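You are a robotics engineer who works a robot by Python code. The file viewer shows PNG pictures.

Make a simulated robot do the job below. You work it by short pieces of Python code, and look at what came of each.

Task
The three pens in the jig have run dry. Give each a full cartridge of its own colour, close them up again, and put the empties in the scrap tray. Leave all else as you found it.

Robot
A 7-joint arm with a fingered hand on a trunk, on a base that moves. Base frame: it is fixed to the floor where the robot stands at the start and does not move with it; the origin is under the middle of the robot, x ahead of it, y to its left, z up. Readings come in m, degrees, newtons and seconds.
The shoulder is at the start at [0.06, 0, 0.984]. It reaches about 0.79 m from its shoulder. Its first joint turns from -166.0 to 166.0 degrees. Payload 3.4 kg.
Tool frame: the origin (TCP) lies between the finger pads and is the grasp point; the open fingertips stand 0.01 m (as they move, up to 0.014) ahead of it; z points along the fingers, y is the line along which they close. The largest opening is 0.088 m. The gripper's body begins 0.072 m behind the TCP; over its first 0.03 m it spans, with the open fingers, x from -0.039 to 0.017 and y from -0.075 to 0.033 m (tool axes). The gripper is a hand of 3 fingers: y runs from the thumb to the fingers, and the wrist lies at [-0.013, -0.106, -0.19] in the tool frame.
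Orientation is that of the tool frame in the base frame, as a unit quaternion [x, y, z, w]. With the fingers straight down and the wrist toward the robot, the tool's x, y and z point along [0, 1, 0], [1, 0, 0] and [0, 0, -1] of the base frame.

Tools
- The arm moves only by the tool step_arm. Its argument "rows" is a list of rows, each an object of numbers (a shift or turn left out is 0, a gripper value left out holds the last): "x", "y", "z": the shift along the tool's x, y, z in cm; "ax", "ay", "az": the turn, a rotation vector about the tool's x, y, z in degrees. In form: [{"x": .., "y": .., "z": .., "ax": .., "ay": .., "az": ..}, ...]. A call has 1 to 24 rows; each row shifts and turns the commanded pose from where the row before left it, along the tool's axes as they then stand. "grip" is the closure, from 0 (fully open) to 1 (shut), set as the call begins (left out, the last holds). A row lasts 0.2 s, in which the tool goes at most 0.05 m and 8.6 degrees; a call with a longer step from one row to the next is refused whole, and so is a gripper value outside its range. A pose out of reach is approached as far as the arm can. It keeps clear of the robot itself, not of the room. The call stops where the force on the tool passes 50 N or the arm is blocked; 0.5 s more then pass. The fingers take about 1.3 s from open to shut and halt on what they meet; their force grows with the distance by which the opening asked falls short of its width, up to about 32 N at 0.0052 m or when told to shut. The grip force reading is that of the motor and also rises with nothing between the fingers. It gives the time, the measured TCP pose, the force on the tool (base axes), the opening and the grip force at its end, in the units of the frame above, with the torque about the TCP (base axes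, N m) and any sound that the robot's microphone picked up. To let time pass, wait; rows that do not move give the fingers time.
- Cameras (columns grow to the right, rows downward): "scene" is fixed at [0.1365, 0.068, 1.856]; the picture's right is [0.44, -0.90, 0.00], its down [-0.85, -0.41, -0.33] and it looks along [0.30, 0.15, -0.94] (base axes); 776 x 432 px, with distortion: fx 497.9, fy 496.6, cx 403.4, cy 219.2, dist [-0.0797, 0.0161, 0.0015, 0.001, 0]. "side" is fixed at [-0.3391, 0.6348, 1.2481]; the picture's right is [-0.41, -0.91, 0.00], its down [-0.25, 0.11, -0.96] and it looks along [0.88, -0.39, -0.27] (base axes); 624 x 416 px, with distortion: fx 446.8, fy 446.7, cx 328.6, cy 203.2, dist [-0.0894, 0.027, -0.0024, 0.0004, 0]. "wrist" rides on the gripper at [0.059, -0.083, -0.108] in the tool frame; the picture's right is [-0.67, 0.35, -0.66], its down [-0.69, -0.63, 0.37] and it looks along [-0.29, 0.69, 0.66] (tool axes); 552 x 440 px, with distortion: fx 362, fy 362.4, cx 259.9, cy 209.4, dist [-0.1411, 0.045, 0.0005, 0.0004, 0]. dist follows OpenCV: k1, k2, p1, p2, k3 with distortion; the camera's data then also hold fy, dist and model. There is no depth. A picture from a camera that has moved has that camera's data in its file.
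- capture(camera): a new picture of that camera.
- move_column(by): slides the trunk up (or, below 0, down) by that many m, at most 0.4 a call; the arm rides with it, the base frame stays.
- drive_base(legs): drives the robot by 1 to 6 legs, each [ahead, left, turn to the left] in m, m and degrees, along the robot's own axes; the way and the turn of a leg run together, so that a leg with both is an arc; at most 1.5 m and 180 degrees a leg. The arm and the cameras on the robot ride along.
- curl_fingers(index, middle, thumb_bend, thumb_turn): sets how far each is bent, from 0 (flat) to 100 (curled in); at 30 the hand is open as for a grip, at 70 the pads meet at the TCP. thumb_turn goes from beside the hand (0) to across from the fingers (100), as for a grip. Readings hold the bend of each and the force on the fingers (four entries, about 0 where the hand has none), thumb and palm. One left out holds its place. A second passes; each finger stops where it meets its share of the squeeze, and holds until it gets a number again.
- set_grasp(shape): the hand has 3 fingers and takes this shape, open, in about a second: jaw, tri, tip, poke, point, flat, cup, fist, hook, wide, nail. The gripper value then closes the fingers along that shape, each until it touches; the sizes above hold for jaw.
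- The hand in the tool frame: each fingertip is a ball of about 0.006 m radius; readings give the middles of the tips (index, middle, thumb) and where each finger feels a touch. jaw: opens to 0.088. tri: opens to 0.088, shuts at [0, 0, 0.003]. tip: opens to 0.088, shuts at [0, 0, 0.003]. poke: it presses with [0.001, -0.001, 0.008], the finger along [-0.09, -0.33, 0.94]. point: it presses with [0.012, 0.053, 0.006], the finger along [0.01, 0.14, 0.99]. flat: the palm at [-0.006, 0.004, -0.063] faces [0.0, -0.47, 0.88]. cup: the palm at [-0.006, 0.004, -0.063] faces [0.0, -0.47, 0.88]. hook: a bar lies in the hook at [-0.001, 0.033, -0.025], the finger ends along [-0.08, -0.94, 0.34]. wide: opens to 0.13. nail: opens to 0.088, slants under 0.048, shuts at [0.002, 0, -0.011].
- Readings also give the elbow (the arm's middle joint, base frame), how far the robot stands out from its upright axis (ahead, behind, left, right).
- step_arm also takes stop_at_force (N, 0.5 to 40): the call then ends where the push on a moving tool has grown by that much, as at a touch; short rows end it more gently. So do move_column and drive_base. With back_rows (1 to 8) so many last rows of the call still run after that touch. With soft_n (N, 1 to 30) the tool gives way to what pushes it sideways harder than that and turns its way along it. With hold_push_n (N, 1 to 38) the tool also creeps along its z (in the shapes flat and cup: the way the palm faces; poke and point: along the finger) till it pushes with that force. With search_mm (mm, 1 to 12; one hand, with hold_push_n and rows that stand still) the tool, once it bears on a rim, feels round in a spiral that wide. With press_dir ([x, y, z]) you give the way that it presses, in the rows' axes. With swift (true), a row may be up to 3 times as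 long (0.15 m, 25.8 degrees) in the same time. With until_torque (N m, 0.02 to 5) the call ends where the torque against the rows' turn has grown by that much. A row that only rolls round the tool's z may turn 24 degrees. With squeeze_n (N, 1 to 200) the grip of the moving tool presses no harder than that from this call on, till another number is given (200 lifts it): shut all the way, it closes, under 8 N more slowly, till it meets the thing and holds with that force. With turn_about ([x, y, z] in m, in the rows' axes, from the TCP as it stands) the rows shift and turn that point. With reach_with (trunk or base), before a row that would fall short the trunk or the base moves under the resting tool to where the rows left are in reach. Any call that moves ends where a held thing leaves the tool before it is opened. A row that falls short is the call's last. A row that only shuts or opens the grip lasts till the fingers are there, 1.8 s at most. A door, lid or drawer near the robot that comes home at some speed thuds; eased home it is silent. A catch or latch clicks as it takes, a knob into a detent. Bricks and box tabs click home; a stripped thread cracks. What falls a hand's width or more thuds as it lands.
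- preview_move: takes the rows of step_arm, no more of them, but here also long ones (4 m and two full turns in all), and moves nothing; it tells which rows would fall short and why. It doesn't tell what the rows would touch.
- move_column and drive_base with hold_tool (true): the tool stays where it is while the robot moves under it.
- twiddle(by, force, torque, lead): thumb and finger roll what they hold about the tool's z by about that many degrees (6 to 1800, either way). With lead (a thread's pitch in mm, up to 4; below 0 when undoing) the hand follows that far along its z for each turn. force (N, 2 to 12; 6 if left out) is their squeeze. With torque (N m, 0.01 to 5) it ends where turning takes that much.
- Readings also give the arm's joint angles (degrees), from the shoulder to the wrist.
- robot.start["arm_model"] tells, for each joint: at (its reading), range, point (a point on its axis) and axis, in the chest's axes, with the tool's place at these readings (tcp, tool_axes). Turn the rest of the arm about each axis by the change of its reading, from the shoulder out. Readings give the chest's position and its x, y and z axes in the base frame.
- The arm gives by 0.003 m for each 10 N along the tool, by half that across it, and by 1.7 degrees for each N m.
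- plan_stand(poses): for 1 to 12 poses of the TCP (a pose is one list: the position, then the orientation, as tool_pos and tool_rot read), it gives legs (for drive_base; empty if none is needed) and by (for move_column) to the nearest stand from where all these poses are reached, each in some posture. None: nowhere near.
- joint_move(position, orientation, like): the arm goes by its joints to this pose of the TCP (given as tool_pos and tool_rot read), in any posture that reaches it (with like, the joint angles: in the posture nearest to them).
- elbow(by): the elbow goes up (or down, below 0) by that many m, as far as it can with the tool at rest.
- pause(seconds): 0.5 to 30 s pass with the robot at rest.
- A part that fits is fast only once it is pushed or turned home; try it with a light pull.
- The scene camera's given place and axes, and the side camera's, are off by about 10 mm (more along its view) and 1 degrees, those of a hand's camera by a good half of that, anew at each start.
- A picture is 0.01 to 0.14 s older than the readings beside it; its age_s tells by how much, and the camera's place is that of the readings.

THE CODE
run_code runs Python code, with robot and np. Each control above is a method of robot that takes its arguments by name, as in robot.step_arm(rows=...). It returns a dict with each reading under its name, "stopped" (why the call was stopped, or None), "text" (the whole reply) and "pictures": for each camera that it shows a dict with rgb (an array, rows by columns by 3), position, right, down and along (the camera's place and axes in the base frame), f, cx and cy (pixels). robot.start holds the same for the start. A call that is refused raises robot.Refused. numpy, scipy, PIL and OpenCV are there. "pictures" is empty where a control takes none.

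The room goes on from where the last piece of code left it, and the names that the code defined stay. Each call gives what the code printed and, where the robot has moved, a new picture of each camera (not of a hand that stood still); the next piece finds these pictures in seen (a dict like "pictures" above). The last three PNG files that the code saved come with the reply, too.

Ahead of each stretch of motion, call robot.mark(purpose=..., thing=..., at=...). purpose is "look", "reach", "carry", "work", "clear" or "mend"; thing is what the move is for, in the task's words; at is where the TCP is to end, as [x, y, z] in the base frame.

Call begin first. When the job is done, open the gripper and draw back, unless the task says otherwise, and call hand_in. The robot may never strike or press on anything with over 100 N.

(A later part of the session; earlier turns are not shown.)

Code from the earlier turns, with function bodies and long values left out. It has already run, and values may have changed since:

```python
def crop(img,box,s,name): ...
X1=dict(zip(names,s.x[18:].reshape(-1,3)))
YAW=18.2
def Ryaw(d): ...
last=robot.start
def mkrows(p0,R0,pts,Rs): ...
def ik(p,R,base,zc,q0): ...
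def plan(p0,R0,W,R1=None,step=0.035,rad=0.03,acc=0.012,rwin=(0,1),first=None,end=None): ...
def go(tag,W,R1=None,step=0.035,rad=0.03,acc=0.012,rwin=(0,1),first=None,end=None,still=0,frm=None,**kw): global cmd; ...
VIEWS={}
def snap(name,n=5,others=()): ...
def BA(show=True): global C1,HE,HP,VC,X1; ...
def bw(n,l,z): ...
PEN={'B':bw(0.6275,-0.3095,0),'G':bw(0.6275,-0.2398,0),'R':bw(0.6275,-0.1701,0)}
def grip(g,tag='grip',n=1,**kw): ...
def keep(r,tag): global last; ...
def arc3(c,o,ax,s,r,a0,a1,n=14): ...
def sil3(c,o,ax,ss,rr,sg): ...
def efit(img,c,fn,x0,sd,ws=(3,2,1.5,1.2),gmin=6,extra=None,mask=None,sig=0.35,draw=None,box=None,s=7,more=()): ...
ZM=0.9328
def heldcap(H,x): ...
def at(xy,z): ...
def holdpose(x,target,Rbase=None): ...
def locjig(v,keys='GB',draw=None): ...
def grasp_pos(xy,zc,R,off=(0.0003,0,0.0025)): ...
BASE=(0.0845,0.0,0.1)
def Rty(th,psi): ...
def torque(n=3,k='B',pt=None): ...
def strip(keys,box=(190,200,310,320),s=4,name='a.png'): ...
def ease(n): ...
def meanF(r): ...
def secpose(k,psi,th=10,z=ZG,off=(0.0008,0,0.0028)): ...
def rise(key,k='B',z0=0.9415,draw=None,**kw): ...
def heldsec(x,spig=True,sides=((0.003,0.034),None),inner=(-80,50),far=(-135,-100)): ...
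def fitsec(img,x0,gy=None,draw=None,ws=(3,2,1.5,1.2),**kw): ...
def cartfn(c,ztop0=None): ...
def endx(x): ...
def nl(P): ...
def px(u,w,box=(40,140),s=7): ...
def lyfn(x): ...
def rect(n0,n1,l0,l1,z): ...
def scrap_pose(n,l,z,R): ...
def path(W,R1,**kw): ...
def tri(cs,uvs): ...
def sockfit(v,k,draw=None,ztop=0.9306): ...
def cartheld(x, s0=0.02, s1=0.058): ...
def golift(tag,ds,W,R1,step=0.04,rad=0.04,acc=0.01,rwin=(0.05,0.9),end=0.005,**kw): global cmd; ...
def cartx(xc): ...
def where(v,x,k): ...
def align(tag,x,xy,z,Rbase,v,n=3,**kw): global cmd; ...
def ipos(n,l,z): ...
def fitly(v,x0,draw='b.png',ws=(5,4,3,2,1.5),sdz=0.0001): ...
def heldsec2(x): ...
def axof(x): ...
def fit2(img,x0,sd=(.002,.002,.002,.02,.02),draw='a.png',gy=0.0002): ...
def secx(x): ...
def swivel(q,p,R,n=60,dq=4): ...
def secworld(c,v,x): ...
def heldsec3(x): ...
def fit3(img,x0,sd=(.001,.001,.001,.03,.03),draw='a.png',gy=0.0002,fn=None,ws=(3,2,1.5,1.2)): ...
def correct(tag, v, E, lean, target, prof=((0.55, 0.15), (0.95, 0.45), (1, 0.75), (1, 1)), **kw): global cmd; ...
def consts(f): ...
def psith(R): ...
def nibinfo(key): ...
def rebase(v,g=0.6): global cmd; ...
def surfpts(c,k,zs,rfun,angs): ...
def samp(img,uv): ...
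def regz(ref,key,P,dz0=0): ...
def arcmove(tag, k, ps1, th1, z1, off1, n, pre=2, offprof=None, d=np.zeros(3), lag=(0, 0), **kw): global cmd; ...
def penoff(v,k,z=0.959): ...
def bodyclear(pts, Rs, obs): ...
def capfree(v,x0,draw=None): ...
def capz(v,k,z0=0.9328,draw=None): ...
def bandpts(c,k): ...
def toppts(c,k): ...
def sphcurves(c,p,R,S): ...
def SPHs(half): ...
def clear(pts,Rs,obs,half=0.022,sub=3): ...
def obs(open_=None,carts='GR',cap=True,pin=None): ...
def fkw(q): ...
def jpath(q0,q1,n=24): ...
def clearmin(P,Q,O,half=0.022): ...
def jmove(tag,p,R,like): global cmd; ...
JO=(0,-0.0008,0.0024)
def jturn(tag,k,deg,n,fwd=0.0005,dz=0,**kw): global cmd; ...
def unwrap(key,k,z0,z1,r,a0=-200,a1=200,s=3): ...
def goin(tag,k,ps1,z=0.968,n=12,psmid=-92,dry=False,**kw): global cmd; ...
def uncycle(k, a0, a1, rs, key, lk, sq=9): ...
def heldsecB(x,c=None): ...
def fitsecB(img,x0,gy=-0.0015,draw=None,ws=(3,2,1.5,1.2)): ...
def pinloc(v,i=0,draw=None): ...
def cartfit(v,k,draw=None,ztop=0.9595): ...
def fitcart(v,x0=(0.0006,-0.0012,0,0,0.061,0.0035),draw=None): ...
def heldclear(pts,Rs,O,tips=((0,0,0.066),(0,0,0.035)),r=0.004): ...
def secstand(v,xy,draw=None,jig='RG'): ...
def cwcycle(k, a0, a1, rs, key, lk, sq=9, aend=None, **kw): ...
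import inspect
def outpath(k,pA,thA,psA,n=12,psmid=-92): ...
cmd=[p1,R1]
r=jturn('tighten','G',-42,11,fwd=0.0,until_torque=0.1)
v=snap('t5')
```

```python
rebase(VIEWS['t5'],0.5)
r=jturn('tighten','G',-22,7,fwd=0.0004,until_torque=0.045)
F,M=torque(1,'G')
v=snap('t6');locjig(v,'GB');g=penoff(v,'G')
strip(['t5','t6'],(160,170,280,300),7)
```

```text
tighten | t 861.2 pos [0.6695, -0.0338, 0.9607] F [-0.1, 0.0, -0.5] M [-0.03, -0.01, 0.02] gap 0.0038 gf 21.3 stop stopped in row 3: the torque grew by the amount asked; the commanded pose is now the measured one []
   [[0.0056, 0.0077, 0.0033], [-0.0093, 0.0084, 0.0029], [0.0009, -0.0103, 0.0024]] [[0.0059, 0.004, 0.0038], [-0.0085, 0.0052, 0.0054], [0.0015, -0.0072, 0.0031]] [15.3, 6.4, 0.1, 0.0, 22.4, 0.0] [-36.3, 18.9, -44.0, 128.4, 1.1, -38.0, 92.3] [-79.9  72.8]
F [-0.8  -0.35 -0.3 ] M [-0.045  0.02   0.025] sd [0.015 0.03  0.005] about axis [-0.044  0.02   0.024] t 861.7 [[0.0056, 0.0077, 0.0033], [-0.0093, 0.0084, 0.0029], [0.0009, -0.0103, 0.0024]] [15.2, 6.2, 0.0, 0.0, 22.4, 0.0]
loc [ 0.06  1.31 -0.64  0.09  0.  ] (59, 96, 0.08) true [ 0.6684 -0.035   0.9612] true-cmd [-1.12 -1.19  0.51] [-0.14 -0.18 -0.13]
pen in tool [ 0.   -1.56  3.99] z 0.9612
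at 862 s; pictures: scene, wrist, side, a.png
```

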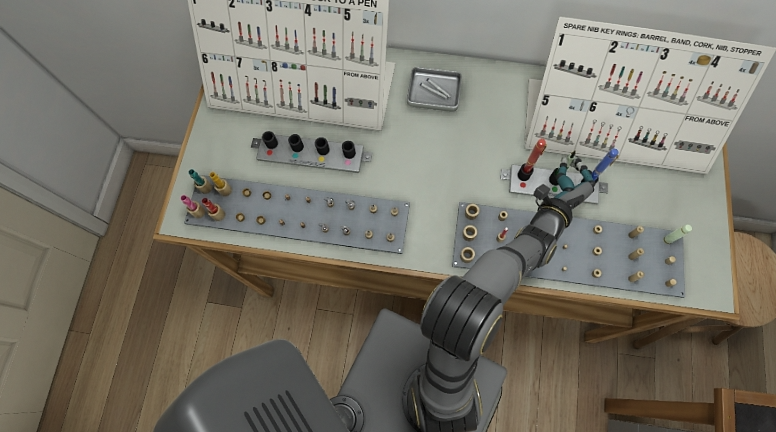

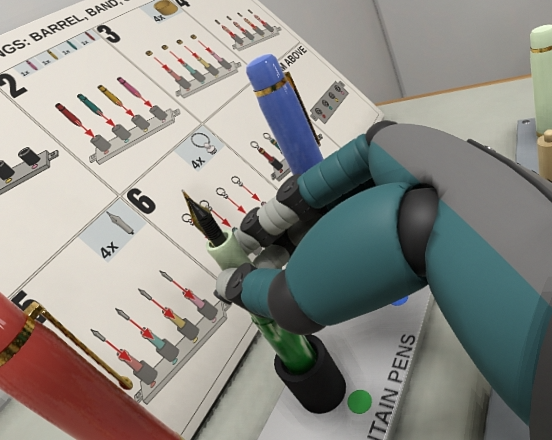

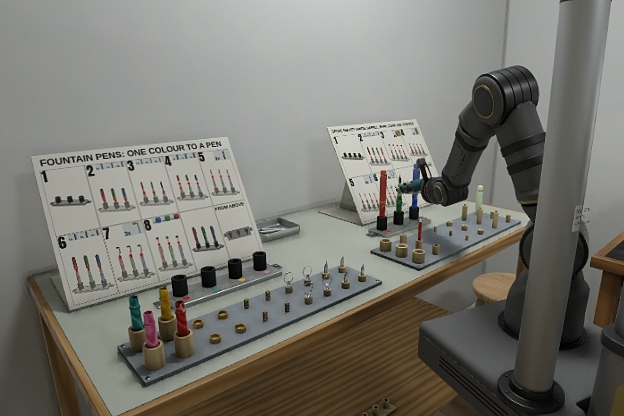

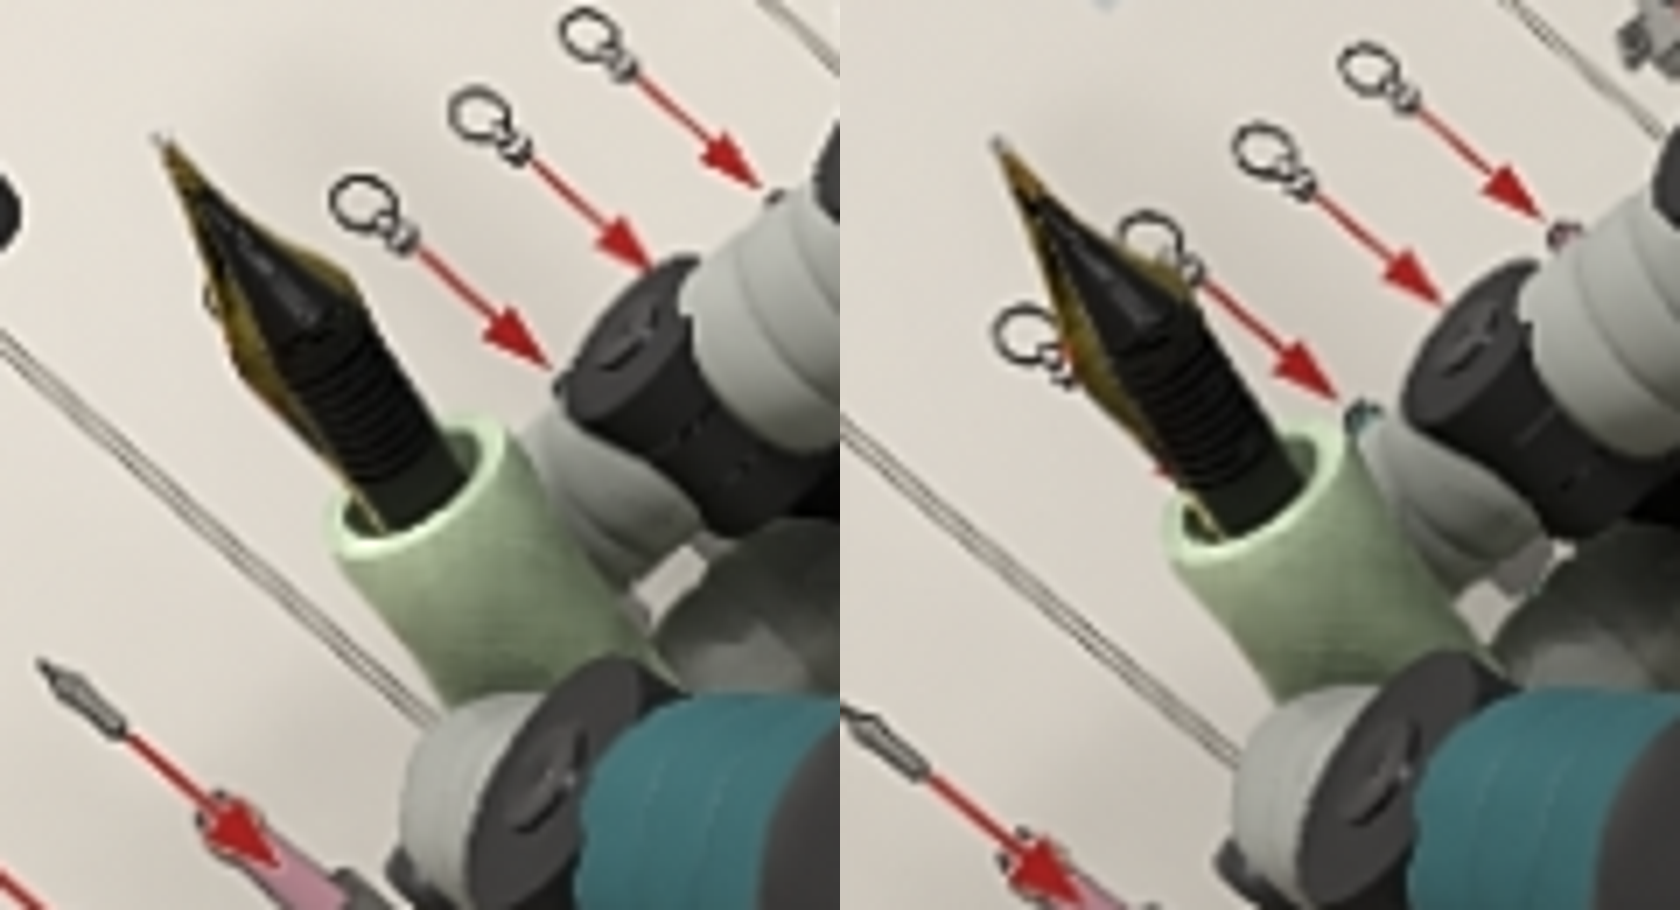

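```python
q0=np.array(last['joint angles']);Rv=Ryaw(YAW)
O=obs('G',carts='R')
for ps,back,up,th in ((-80,0.075,0.022,64),(-74,0.075,0.022,64),(-80,0.06,0.015,66),(-85,0.075,0.022,64)):
    Rb=Rty(th,ps);pb=grasp_pos(PEN['G'],0.959,Rty(73,ps),JO)-Rty(73,ps)[:,2]*back+[0,0,up]
    qq=q0.copy()
    for f in np.linspace(0,1,5)[1:]: qq,e=ik(cmd[0]+(pb-cmd[0])*f,Rty(73+(th-73)*f,-80+(ps+80)*f),BASE,0.982,qq)
    for zh in (0.96,0.99):
        ph=at(X1['peg0'],zh)-Rv@np.array([-0.002,-0.0006,0])
        q1,e=ik(ph,Rv,BASE,0.982,np.array([37,49,-7,48,40,66,-70.]))
        P,Q,_=jpath(qq,q1)
        print(ps,back,zh,np.round(qq),np.round(q1),round(e,2),'minz',round(min(p[2] for p in P),3),clear(P,Q,O,sub=1))
for p_,R_ in list(zip(P,Q))[::2]: print(np.round(nl(p_),3),round(p_[2],3),np.round(psith(R_)))
```

```text
-80 0.075 0.96 [-31. -10. -41. 137.  12. -19.  57.] [ 37.  49.  -8.  43.  39.  71. -66.] 0.0 minz 0.96 {'penB': (32, 4.0, 0), 'penG': (56, 2.0, 2), 'penR': (78, 0.0, 2), 'cartR': (108, 0.0, 8), 'cap': (7, 23.0, 2), 'tall0': (60, 19.0, 2), 'tall1': (77, 22.0, 2), 'tall2': (104, 24.0, 2)}
-80 0.075 0.99 [-31. -10. -41. 137.  12. -19.  57.] [ 37.  52.  -8.  33.  39.  77. -62.] 0.0 minz 0.99 {'penB': (30, 4.0, 0), 'penG': (55, 2.0, 2), 'penR': (78, 0.0, 2), 'cartR': (108, 0.0, 8), 'cap': (36, 24.0, 1), 'tall0': (87, 20.0, 2), 'tall1': (100, 23.0, 2), 'tall2': (121, 24.0, 2)}
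-74 0.075 0.96 [-33.  -8. -50. 134. -24. -19.  87.] [ 37.  49.  -8.  43.  39.  71. -66.] 0.0 minz 0.958 {'penB': (42, 1.0, 0), 'penG': (59, 0.0, 0), 'penR': (84, 0.0, 2), 'cartR': (121, 0.0, 8), 'cap': (7, 23.0, 2), 'tall0': (59, 18.0, 2), 'tall1': (72, 20.0, 2), 'tall2': (102, 22.0, 2)}
-74 0.075 0.99 [-33.  -8. -50. 134. -24. -19.  87.] [ 37.  52.  -8.  33.  39.  77. -62.] 0.0 minz 0.987 {'penB': (41, 1.0, 0), 'penG': (59, 0.0, 0), 'penR': (84, 0.0, 2), 'cartR': (121, 0.0, 8), 'cap': (33, 22.0, 2), 'tall0': (84, 18.0, 2), 'tall1': (96, 20.0, 2), 'tall2': (121, 24.0, 2)}
-80 0.06 0.96 [-37.  -5. -47. 136.   6. -24.  67.] [ 37.  49.  -8.  43.  39.  71. -66.] 0.0 minz 0.957 {'penB': (21, 3.0, 0), 'penG': (42, 1.0, 2), 'penR': (66, 0.0, 2), 'cartR': (95, 0.0, 8), 'cap': (5, 23.0, 2), 'tall0': (52, 19.0, 2), 'tall1': (74, 21.0, 2), 'tall2': (104, 24.0, 2)}
-80 0.06 0.99 [-37.  -5. -47. 136.   6. -24.  67.] [ 37.  52.  -8.  33.  39.  77. -62.] 0.0 minz 0.985 {'penB': (18, 3.0, 0), 'penG': (41, 1.0, 2), 'penR': (66, 0.0, 2), 'cartR': (95, 0.0, 8), 'cap': (33, 22.0, 2), 'tall0': (79, 19.0, 2), 'tall1': (98, 22.0, 2), 'tall2': (121, 24.0, 2)}
-85 0.075 0.96 [-33. -11. -38. 138.  36. -24.  38.] [ 37.  49.  -8.  43.  39.  71. -66.] 0.0 minz 0.96 {'penB': (8, 6.0, 0), 'penG': (41, 4.0, 2), 'penR': (74, 0.0, 2), 'cartR': (99, 0.0, 8), 'cap': (8, 23.0, 2), 'tall0': (64, 21.0, 2), 'tall1': (80, 23.0, 2), 'tall2': (104, 24.0, 2)}
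-85 0.075 0.99 [-33. -11. -38. 138.  36. -24.  38.] [ 37.  52.  -8.  33.  39.  77. -62.] 0.0 minz 0.99 {'penB': (6, 9.0, 2), 'penG': (41, 3.0, 2), 'penR': (74, 0.0, 2), 'cartR': (99, 0.0, 8), 'cap': (36, 24.0, 1), 'tall0': (91, 21.0, 2), 'tall1': (102, 24.0, 2), 'tall2': (121, 24.0, 2)}
[ 0.554 -0.247] 1.004 [-85.  64.]
[ 0.573 -0.27 ] 1.016 [-81.  57.]
[ 0.589 -0.291] 1.025 [-77.  50.]
[ 0.602 -0.311] 1.03 [-70.  42.]
[ 0.613 -0.33 ] 1.032 [-63.  34.]
[ 0.619 -0.349] 1.031 [-56.  26.]
[ 0.621 -0.368] 1.027 [-48.  19.]
[ 0.619 -0.387] 1.021 [-40.  13.]
[ 0.611 -0.407] 1.015 [-32.   9.]
[ 0.598 -0.426] 1.008 [-24.   5.]
[ 0.579 -0.446] 1.001 [-16.   3.]
[ 0.555 -0.466] 0.995 [-8.  1.]
[ 0.524 -0.484] 0.99 [-0. -0.]
at 862 s; pictures: none, as the robot has not moved
```

```python
ps=-74;Rb=Rty(64,ps);pb=grasp_pos(PEN['G'],0.959,Rty(73,ps),JO)-Rty(73,ps)[:,2]*0.075+[0,0,0.022]
pts,Rs=plan(cmd[0],cmd[1],[pb],Rb,0.025,0.03,0.008,(0,1),0.006,0.012)
print(clear([cmd[0]]+list(pts),[cmd[1]]+list(Rs),O))
robot.mark(purpose='clear',thing='green pen section',at=list(pb))
r=keep(robot.step_arm(rows=[dict(x=0)]+mkrows(cmd[0],cmd[1],pts,Rs),grip=0.6),'back');cmd=[pts[-1],Rs[-1]];print(r['joint angles'])
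ph=at(X1['peg0'],0.98)-Rv@np.array([-0.002,-0.0006,0])
q1,e=ik(ph,Rv,BASE,0.982,np.array([37,49,-7,48,40,66,-70.]))
P,Q,_=jpath(r['joint angles'],q1);cm=clearmin(P,Q,O,half=0.026);print(cm,clear(P,Q,O,half=0.026,sub=1))
v=snap('t7',3)
if not r['stopped'] and cm>0.012:
    robot.mark(purpose='reach',thing='green cap',at=list(ph))
    r=jmove('toCap',ph,Rv,q1)
    v=snap('t8')
crop(VIEWS['t7']['img'],(60,180,330,440),4,'a.png')
```

```text
{'penB': (23, 0.0, 3), 'penG': (7, 0.3, 2), 'penR': (30, 0.0, 2), 'cartR': (45, 0.0, 10), 'cap': (178, 5.7, 4), 'tall0': (133, 3.0, 4), 'tall1': (144, 4.7, 4), 'tall2': (157, 5.7, 7)}
back | t 865.3 pos [0.6099, -0.0724, 1.0024] F [0.4, 0.1, 0.4] M [0.02, 0.02, -0.02] gap 0.0358 gf 0.0 stop None []
[-33.0, -7.2, -49.2, 134.4, -22.2, -19.6, 86.2]
0.02428567319263982 {'penB': (38, 1.0, 0), 'penG': (58, 0.0, 0), 'penR': (80, 0.0, 2), 'cartR': (117, 0.0, 8), 'cap': (24, 22.0, 2), 'tall0': (72, 18.0, 2), 'tall1': (84, 20.0, 2), 'tall2': (111, 22.0, 2)}
toCap | t 868.2 pos [0.6508, -0.2966, 0.981] F [0.0, -0.2, -0.1] M [-0.01, -0.02, 0.01] gap 0.0358 gf 0.1 stop None []
   q [37.4, 51.2, -7.1, 36.1, 38.0, 74.8, -63.3] err [ 1.5 -0.2  1. ] [ 0.07  0.09 -0.13]
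at 868 s; pictures: scene, wrist, side, a.png
```

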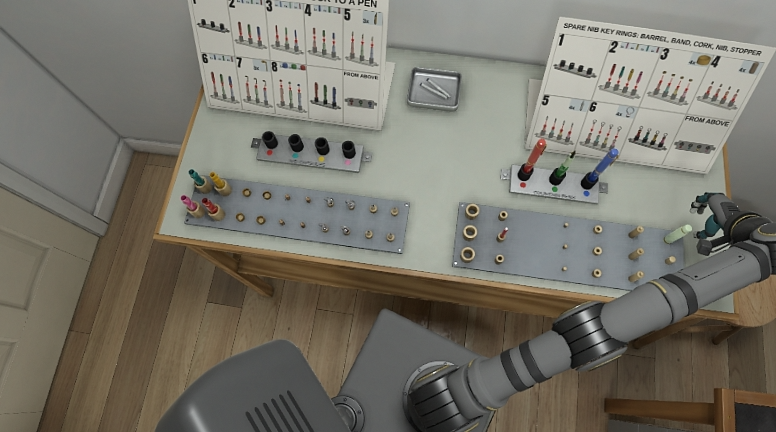

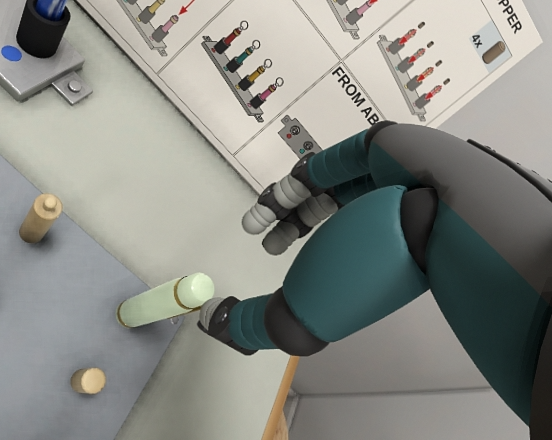

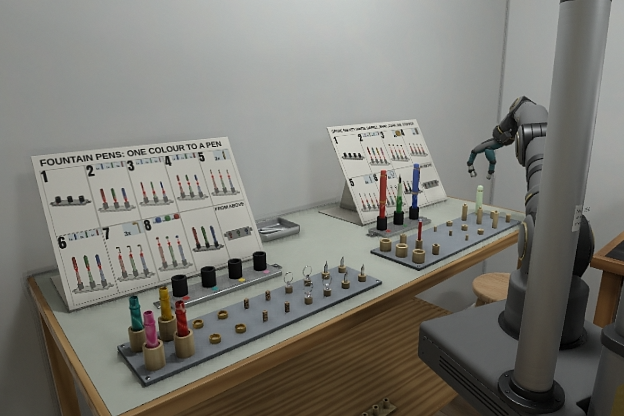

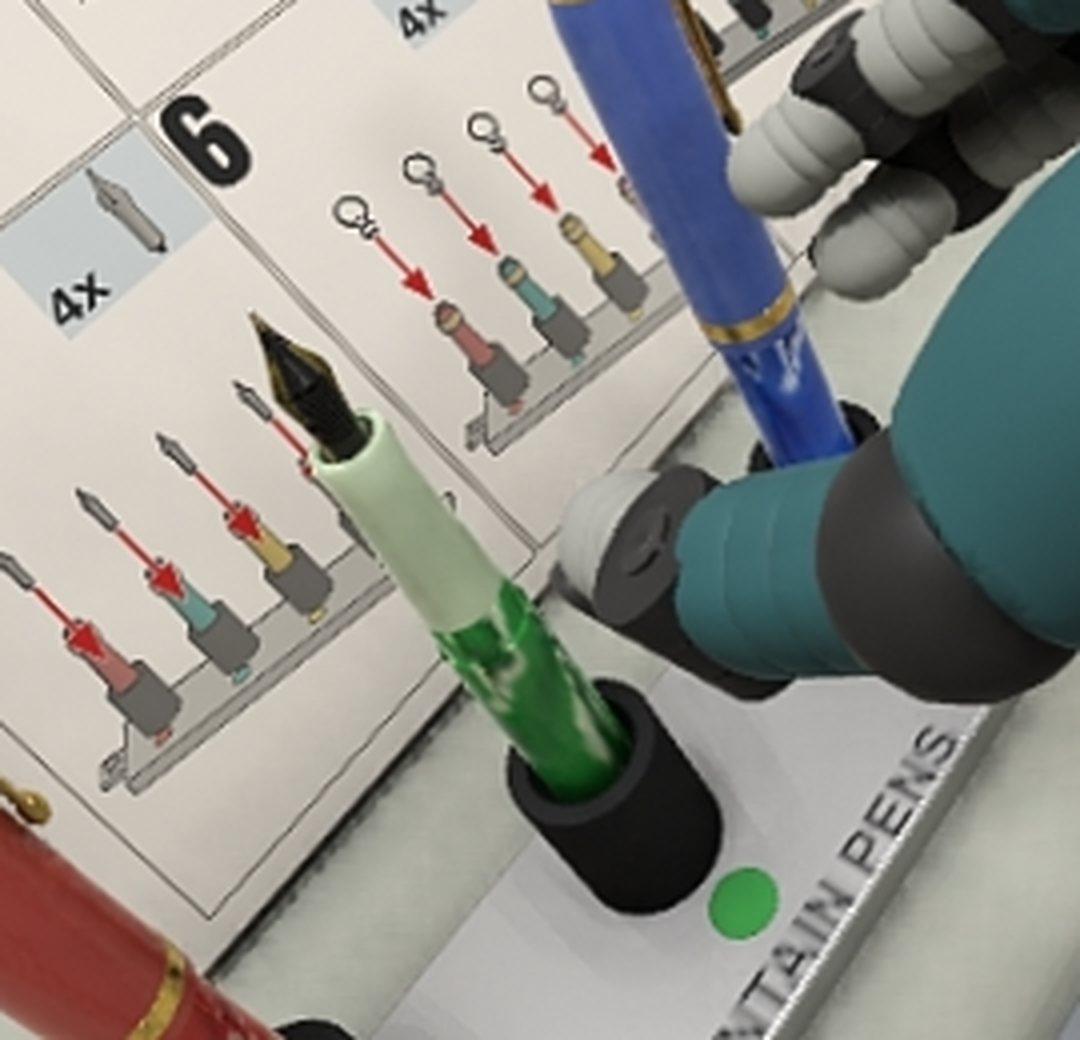

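```python
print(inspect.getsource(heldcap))
v=VIEWS['t8'];x=capfree(v,[-0.002,-0.001,0.1215,0,0,0,0],draw='a.png')
for k in ('g2','g3','g4','f2','f3','f4'):
    vv=VIEWS[k];print(k,vv['r']['fingertips'],vv['r']['touch'],vv['r']['finger forces'],vv['r']['grasp_force'])
```

```text
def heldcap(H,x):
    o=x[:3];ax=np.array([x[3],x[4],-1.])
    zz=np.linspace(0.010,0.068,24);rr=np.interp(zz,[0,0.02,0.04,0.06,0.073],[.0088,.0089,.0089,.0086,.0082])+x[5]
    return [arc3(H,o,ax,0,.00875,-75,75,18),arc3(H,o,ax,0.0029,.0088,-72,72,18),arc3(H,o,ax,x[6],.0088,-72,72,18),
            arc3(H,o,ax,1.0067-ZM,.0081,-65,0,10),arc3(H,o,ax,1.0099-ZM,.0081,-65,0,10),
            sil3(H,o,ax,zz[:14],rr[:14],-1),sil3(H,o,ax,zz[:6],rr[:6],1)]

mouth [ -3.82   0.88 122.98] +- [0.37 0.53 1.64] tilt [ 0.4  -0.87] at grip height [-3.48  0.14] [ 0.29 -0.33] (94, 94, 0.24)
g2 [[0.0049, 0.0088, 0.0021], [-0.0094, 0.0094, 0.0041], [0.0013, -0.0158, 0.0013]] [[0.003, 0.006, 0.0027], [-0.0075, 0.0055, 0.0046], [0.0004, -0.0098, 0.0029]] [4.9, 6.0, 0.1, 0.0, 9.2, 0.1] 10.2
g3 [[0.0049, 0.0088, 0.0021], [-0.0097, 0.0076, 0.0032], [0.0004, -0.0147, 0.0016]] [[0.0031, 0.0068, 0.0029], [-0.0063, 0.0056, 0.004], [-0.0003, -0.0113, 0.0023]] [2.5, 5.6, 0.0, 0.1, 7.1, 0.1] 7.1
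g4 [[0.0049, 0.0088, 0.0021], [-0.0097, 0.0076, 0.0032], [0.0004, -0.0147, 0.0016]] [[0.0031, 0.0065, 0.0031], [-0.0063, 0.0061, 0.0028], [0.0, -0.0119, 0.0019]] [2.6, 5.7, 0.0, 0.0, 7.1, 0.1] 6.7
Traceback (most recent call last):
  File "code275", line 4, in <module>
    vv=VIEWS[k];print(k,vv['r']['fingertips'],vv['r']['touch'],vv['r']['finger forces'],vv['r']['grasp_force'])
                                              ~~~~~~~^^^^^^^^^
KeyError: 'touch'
at 868 s; pictures: a.png
```

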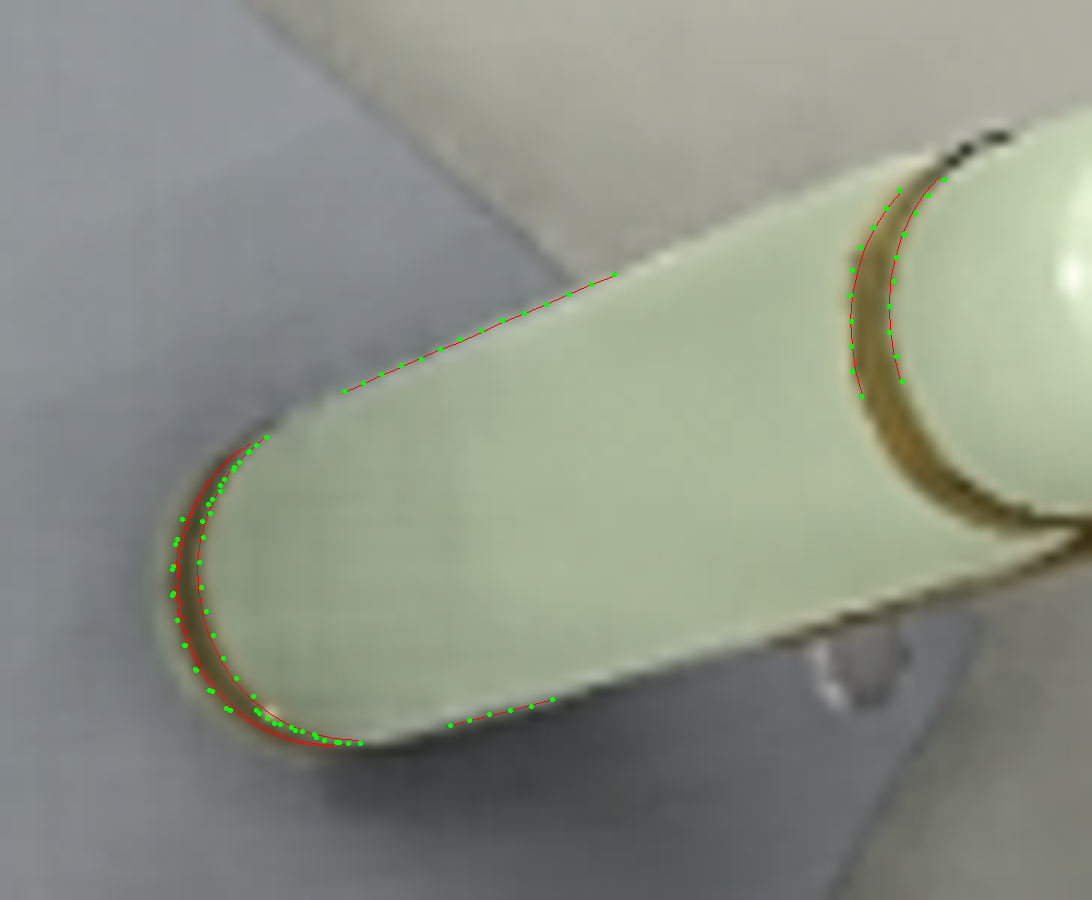

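```python
x=capfree(v,[-0.002,-0.001,0.1215,0,0,0,0.0074],draw='a.png')
```

```text
mouth [ -3.03  -0.15 120.8 ] +- [0.37 0.53 1.64] tilt [ 0.31 -0.99] at grip height [-2.77 -0.99] [0.18 6.06] (94, 94, 0.19)
at 868 s; pictures: a.png
```

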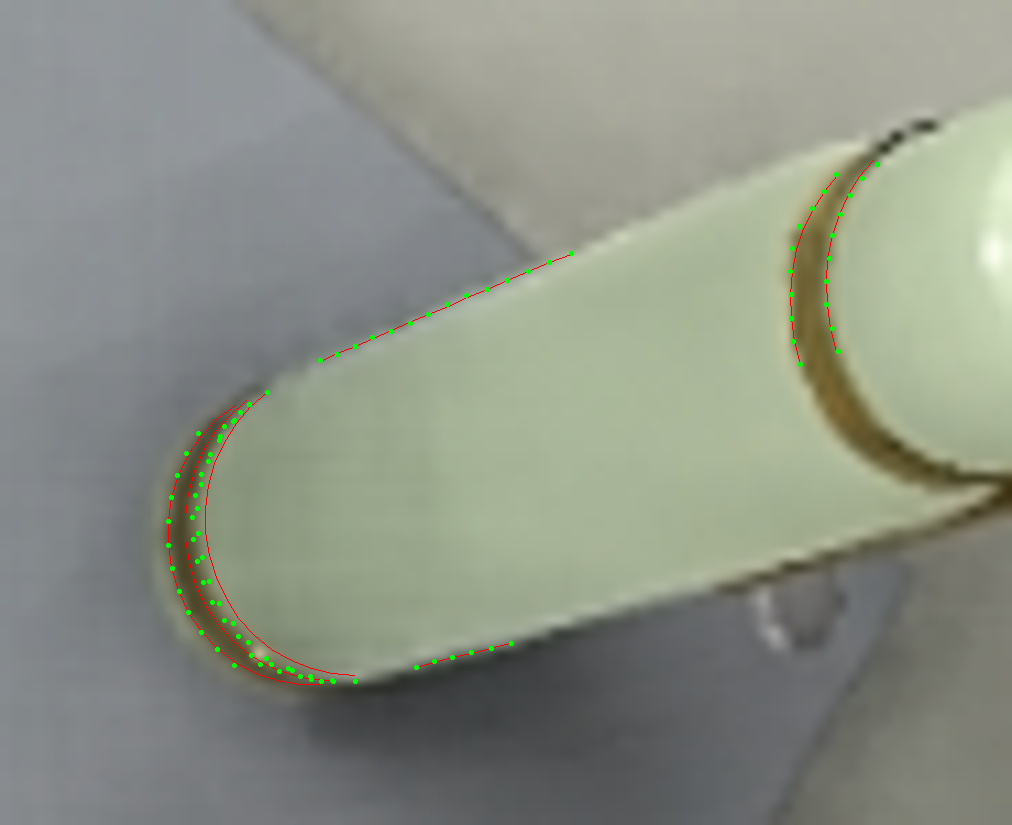

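```python
p1=cmd[0]+Rv@np.array([-0.0003,0,0]);p1[2]=0.9112
robot.mark(purpose='reach',thing='green cap',at=list(p1))
r=go('down',[p1],step=0.025,acc=0.008,end=0.005,grip=0.58)
v=snap('t9');x=capfree(v,[-0.002,-0.001,0.052,0,0,0,0.0074],draw='a.png')
```

```text
down | t 870.2 pos [0.6503, -0.2977, 0.9116] F [0.9, -0.3, 1.0] M [0.02, 0.03, -0.04] gap 0.0366 gf 0.0 stop None []
   rows 6 err mm [ 0.9 -1.1  0.4] rot err [ 0.07  0.09 -0.13] q [37.6, 50.1, -5.1, 50.7, 39.4, 63.5, -71.4]
mouth [-2.04 -0.24 50.28] +- [0.39 0.58 1.29] tilt [ 0.95 -2.11] at grip height [-1.24 -2.02] [0.03 5.13] (93, 94, 0.24)
at 870 s; pictures: scene, wrist, side, a.png
```

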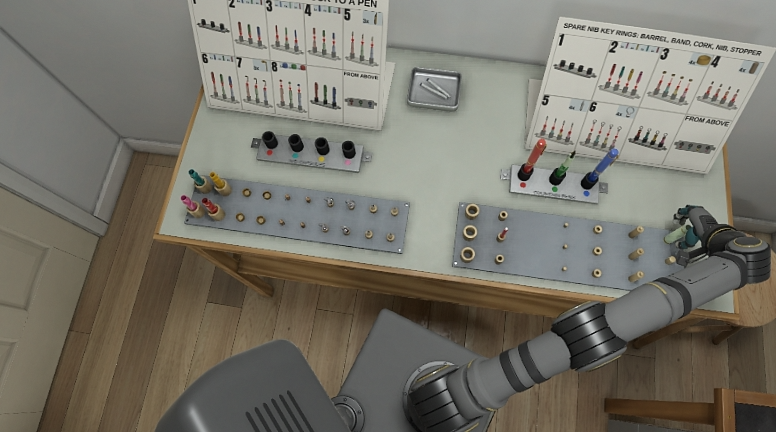

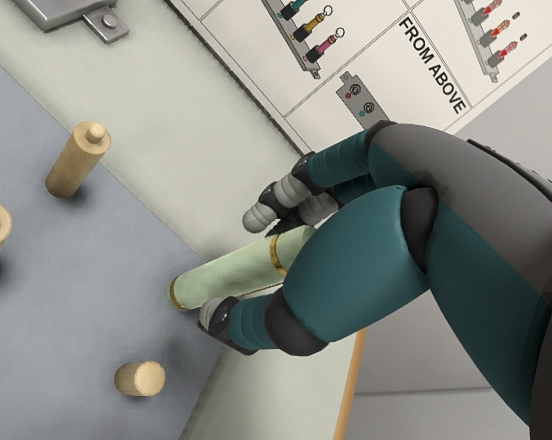

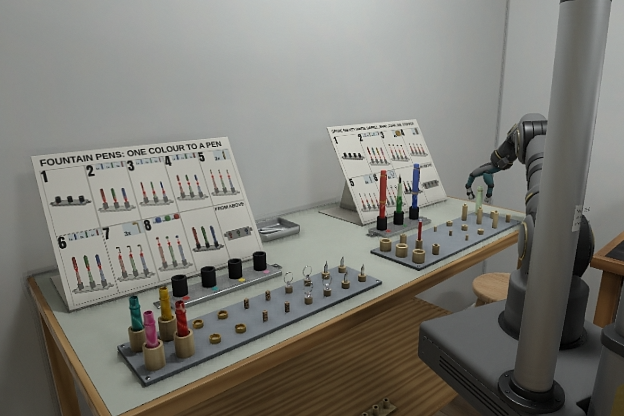

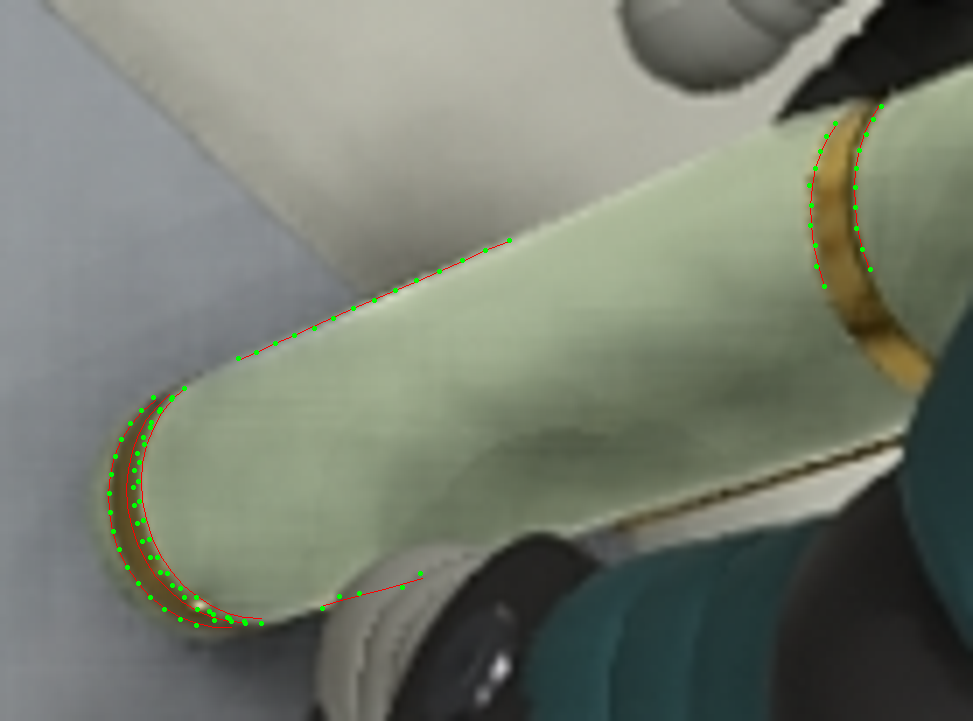

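```python
def capb(H,x,ns=14):
    o=x[:3];ax=np.array([x[3],x[4],-1.])
    zz=np.linspace(0.012,0.068,24);rr=np.interp(zz,[0,0.02,0.04,0.06,0.073],[.0088,.0089,.0089,.0086,.0082])+x[5]
    return [arc3(H,o,ax,0.0029,.0088,-72,72,18),arc3(H,o,ax,0.0074,.0088,-72,72,18),
            arc3(H,o,ax,1.0067-ZM,.0081,-65,10,12),arc3(H,o,ax,1.0099-ZM,.0081,-65,10,12),
            sil3(H,o,ax,zz[:ns],rr[:ns],-1),sil3(H,o,ax,zz[:3],rr[:3],1)]
def capfit2(v,x0,sz=0.0015,sl=0.003,st=0.03,extra=None,draw=None,ws=(2,1.5,1.2,1)):
    x,err,q=efit(v['img'],HE,lambda x:capb(HE,x),x0,[sl,sl,sz,st,st,.0002],ws=ws,draw=draw,extra=extra)
    s=x[2]-0.003
    print('mouth',(x[:3]*1000).round(2),'+-',(err[:3]*1000).round(2),'tilt',np.degrees(x[3:5]).round(2),'at grip',((x[:2]+x[3:5]*s)*1000).round(2),(x[5:]*1000).round(2),q);return x
for z0 in (0.052,0.054): x=capfit2(v,[-0.003,0.0,z0,0,0,0],draw='a.png')
x8=capfit2(VIEWS['t8'],[-0.0035,0.0,0.1235,0,0,0],draw='b.png')
for k in ('g2','g3','g4'): capfit2(VIEWS[k],[-0.003,0,0.052,0,0,0])
```

```text
mouth [-2.32 -0.21 49.62] +- [0.36 0.52 1.19] tilt [ 0.13 -0.57] at grip [-2.21 -0.68] [0.26] (59, 77, 0.17)
mouth [-1.69 -0.83 52.28] +- [0.32 0.49 1.13] tilt [-0.08 -0.48] at grip [-1.76 -1.25] [0.07] (77, 77, 0.13)
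mouth [ -2.81  -0.52 123.  ] +- [0.29 0.43 1.35] tilt [-0.35  0.1 ] at grip [-3.54 -0.31] [0.18] (77, 77, 0.13)
mouth [-3.16 -0.46 51.51] +- [0.36 0.51 1.18] tilt [0.31 0.23] at grip [-2.9  -0.27] [-0.03] (58, 77, 0.25)
mouth [-1.98 -1.81 50.42] +- [0.36 0.52 1.21] tilt [-0.24  0.44] at grip [-2.18 -1.44] [0.18] (54, 77, 0.19)
mouth [-2.83 -2.43 49.49] +- [0.36 0.51 1.18] tilt [0.93 0.71] at grip [-2.07 -1.85] [0.17] (59, 77, 0.17)
at 870 s; pictures: a.png, b.png
```

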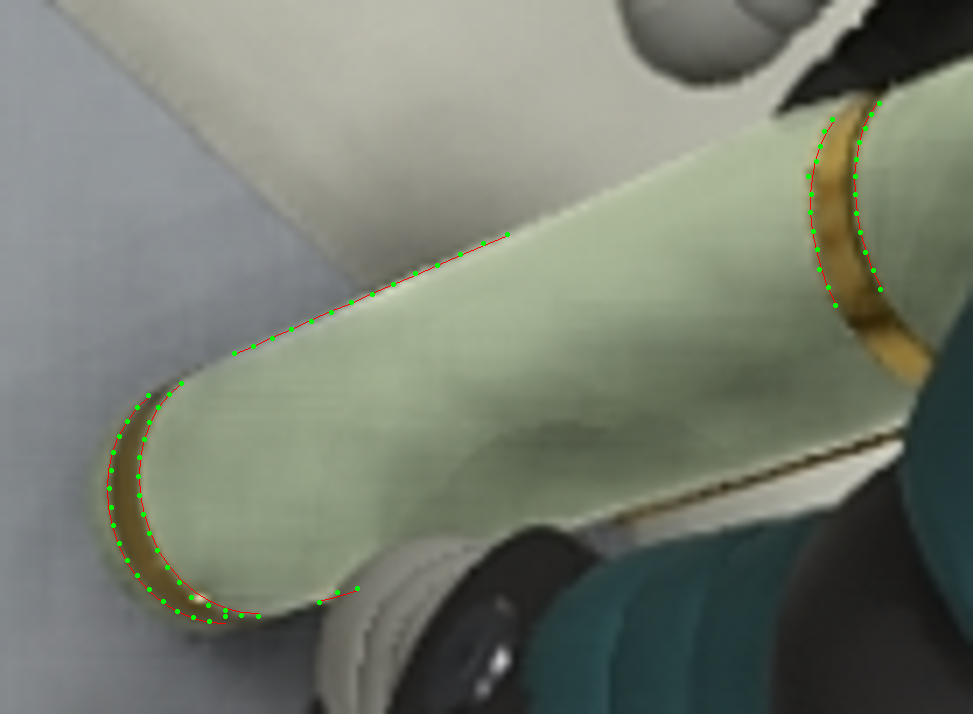

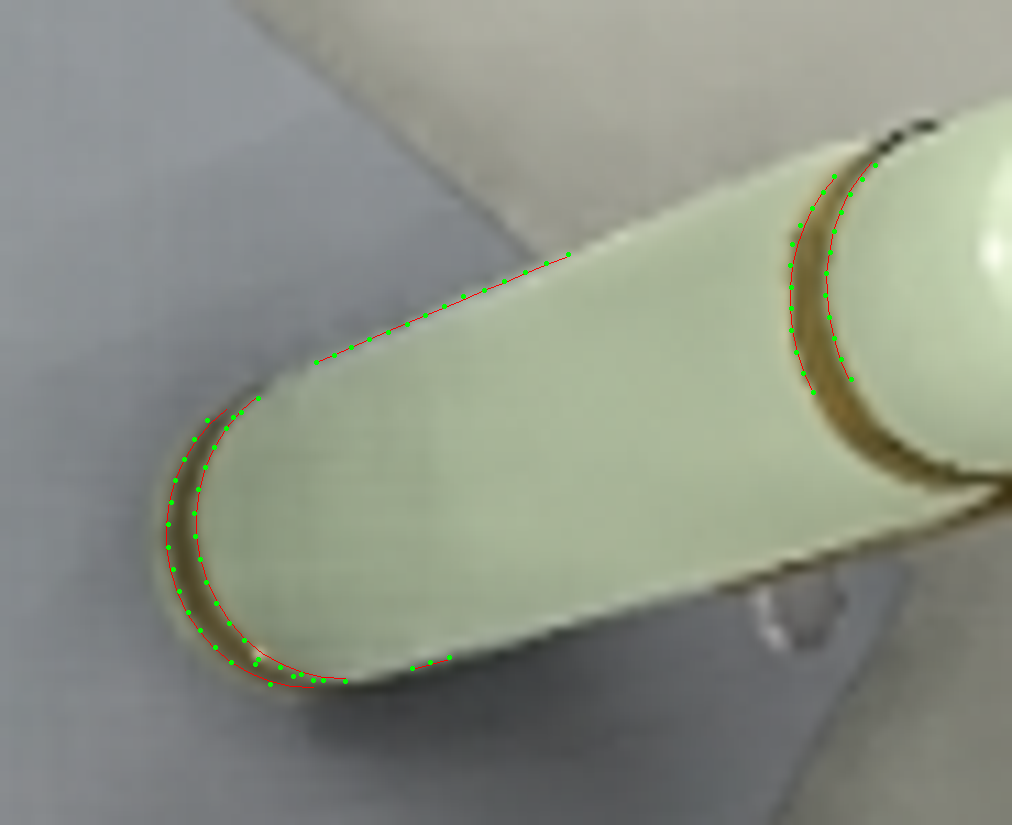

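```python
r=grip(1,n=2,squeeze_n=12)
v=snap('t10');x=capfit2(v,x+np.array([0,0,0.001,0,0,0]),draw='a.png');print(r.get('touch'))
```

```text
grip | t 872.2 pos [0.6503, -0.2977, 0.9116] F [0.5, 0.3, 1.2] M [0.01, 0.02, -0.01] gap 0.0118 gf 8.5 stop None ['mean force: [0.08, -0.06, 0.15]']
   tips [[0.0062, 0.009, 0.0031], [-0.0092, 0.0101, 0.0036], [-0.0004, -0.0141, 0.002]] ff [4.0, 3.2, 0.0, 0.0, 6.2, 0.0]
mouth [-1.68 -0.99 52.49] +- [0.33 0.5  1.17] tilt [-0.41 -1.89] at grip [-2.03 -2.62] [0.04] (67, 77, 0.14)
[[0.0027, 0.0061, 0.0029], [-0.0074, 0.007, 0.003], [-0.0011, -0.0098, 0.0024]]
at 872 s; pictures: scene, wrist, side, a.png
```

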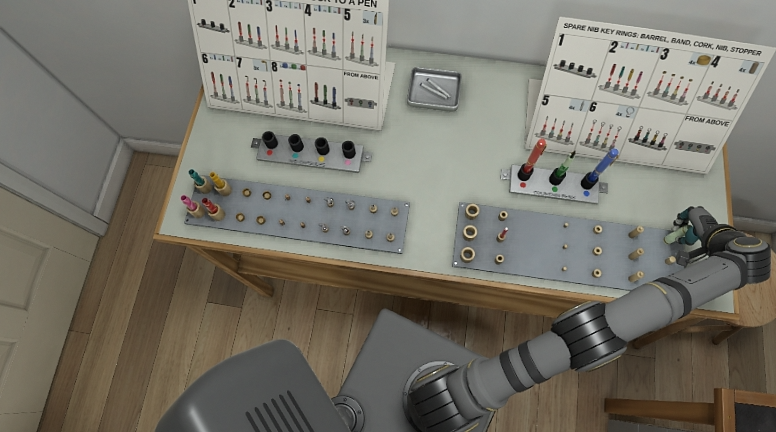

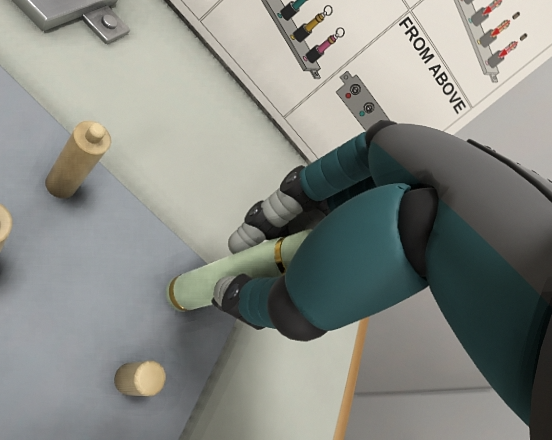

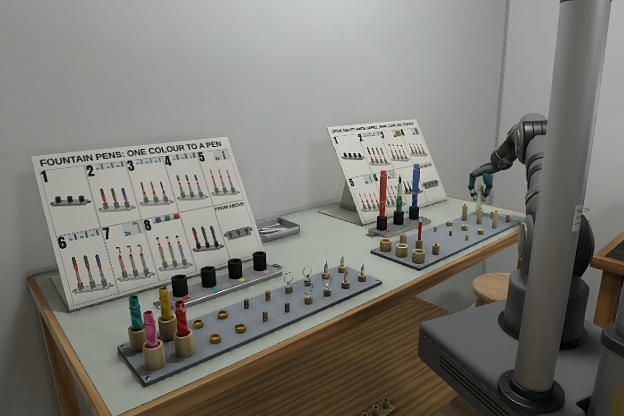

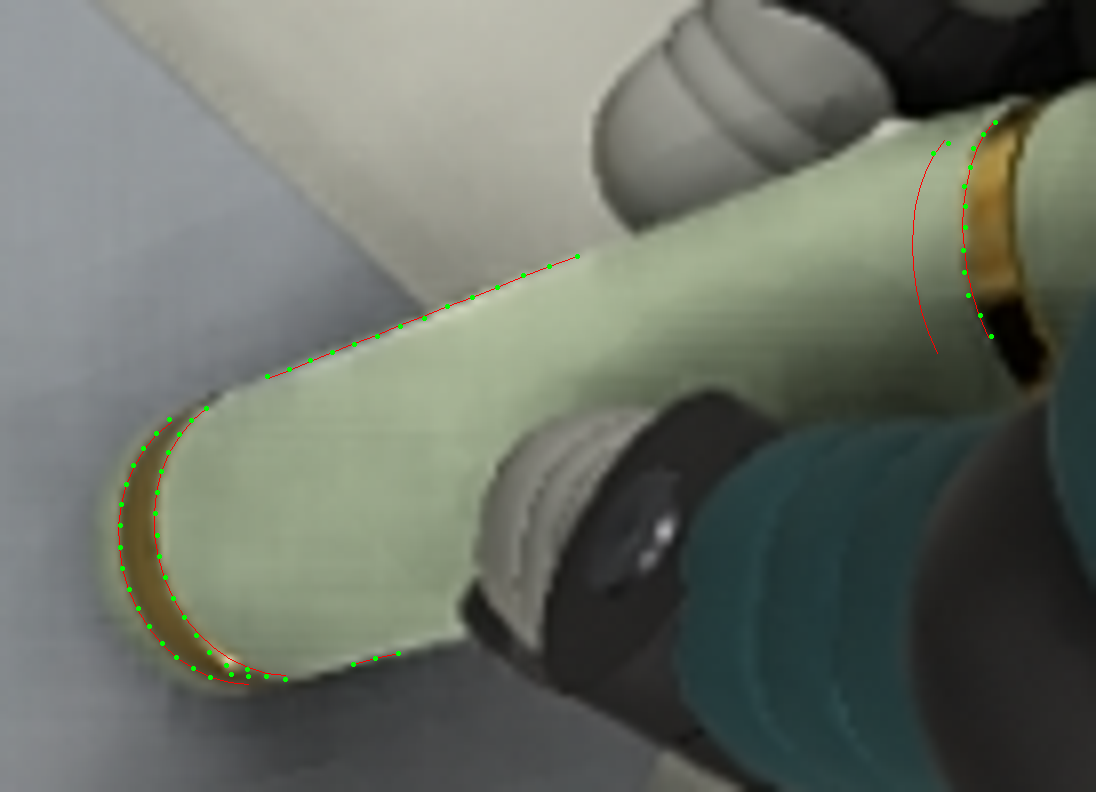

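```python
import io,contextlib
def capms(v,x0,draw=None,dz=(-0.003,-0.0015,0,0.0015,0.003),dt=(-0.03,0,0.03),**kw):
    best=None
    for a in dz:
        for b in dt:
            xx=np.array(x0,float);xx[2]+=a;xx[4]+=b;xx[1]-=b*0.025
            x,err,q=efit(v['img'],HE,lambda x:capb(HE,x),xx,[.003,.003,.002,.04,.04,.0002],ws=(2,1.5,1.2,1),**kw)
            sc=q[0]-40*q[2]
            if best is None or sc>best[0]: best=(sc,x)
    return capfit2(v,best[1],draw=draw,ws=(1.5,1.2,1),**kw)
x=capms(v,x,draw='a.png')
xc=x.copy()
xh=np.r_[x[:3],0.0,0.0]
pe,Re=holdpose(np.r_[x[:5]],at(PEN['G'],1.011),Rv)
robot.mark(purpose='carry',thing='green cap',at=list(pe))
r=golift([0.005,0.015,0.030],[bw(0.545,-0.40,1.03),bw(0.572,-0.285,1.066),pe],Re,step=0.04,rad=0.04,squeeze_n=11)
v=snap('t11');locjig(v,'GB');x=capms(v,x,draw='b.png');where(v,x,'G')
```

```text
mouth [-0.38 -2.89 48.8 ] +- [0.31 0.47 1.1 ] tilt [-1.16 -1.08] at grip [-1.31 -3.75] [-0.09] (77, 77, 0.13)
Traceback (most recent call last):
  File "code280", line 16, in <module>
    r=golift([0.005,0.015,0.030],[bw(0.545,-0.40,1.03),bw(0.572,-0.285,1.066),pe],Re,step=0.04,rad=0.04,squeeze_n=11)
TypeError: golift() missing 1 required positional argument: 'R1'
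at 872 s; pictures: a.png
```

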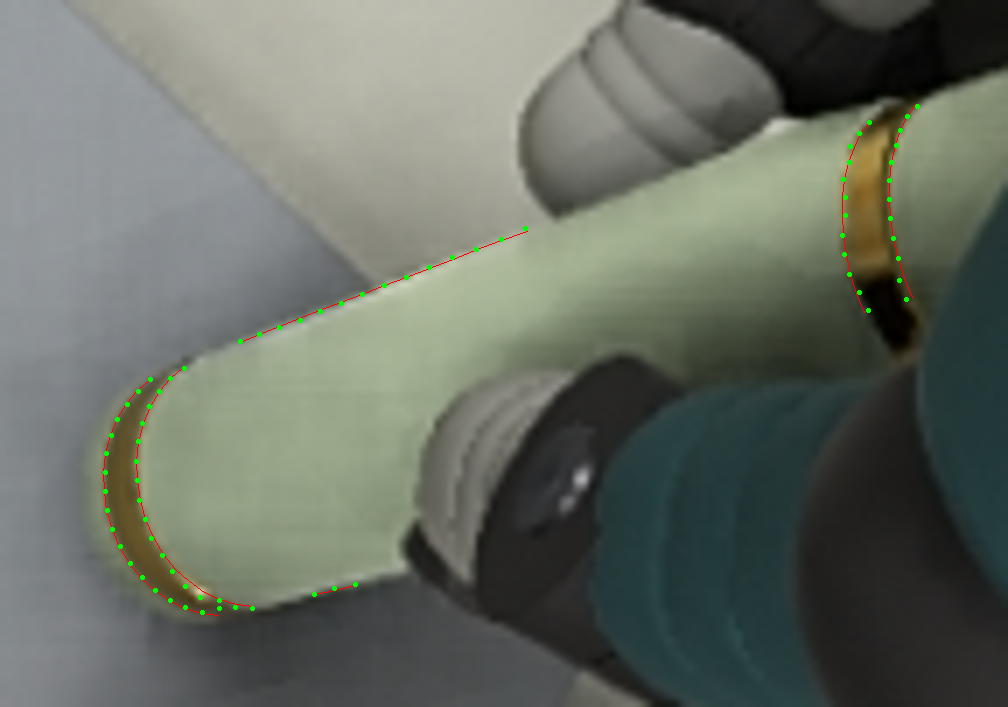

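```python
def capms(v,x0,draw=None,zm=None,sz=0.0004,dy=(-0.0012,0,0.0012),dt=(-0.04,-0.02,0,0.02,0.04),ns=14):
    best=None;zm=x0[2] if zm is None else zm
    ex=lambda x:[(x[2]-zm)/sz]
    for a in dy:
        for b in dt:
            xx=np.array(x0,float);xx[2]=zm;xx[1]+=a;xx[4]+=b
            x,err,q=efit(v['img'],HE,lambda x:capb(HE,x,ns),xx,[.003,.003,.002,.04,.04,.0002],ws=(2,1.5,1.2,1),extra=ex)
            sc=q[0]-40*q[2]
            if best is None or sc>best[0]: best=(sc,x)
    return capfit2(v,best[1],draw=draw,ws=(1.5,1.2,1),extra=ex)
x=capms(v,[-0.0017,-0.0009,0.0523,0,-0.02,0],draw='a.png')
xc=x.copy()
pe,Re=holdpose(np.r_[x[:3],x[3]*0.5,x[4]*0.5],at(PEN['G'],1.011),Rv)
print(pe,psith(Re))
robot.mark(purpose='carry',thing='green cap',at=list(pe))
r=golift('toPen',[0.005,0.015,0.030],[bw(0.545,-0.40,1.03),bw(0.572,-0.285,1.066),pe],Re,step=0.04,rad=0.04,squeeze_n=11)
v=snap('t11');locjig(v,'GB');x=capms(v,x,zm=0.0523,draw='b.png');where(v,x,'G')
```

```text
mouth [-1.32 -1.48 52.15] +- [0.11 0.17 0.38] tilt [-1.91  0.12] at grip [-2.96 -1.38] [0.09] (77, 77, 0.16)
[ 0.6717 -0.0293  1.0631] (np.float64(0.000484392296279168), np.float64(-0.9552703432201048))
toPen | t 875.4 pos [0.6717, -0.0286, 1.0634] F [1.1, -0.2, 0.5] M [0.0, 0.0, 0.01] gap 0.0122 gf 7.4 stop None []
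   rows 14 [[0.0053, 0.0075, 0.0029], [-0.0095, 0.0085, 0.0033], [-0.0004, -0.0141, 0.002]] [3.9, 3.5, 0.0, 0.0, 6.1, 0.1] [7.4, 21.0, -3.0, 68.4, 19.9, 58.1, -33.7]
loc [ 1.33  2.11 -0.08  0.01  0.01] (96, 96, 0.07) true [ 0.6706 -0.0303  1.0639] true-cmd [-1.08 -1.03  0.78] [ 0.13 -0.12 -0.2 ]
mouth [-2.59 -1.07 52.33] +- [0.12 0.17 0.38] tilt [-1.38 -0.72] at grip [-3.78 -1.69] [-0.12] (77, 77, 0.16)
end off axis mm [-0.19 -1.99 70.61] lean deg [-0.74 -0.78]
at 875 s; pictures: scene, wrist, side, a.png, b.png
```

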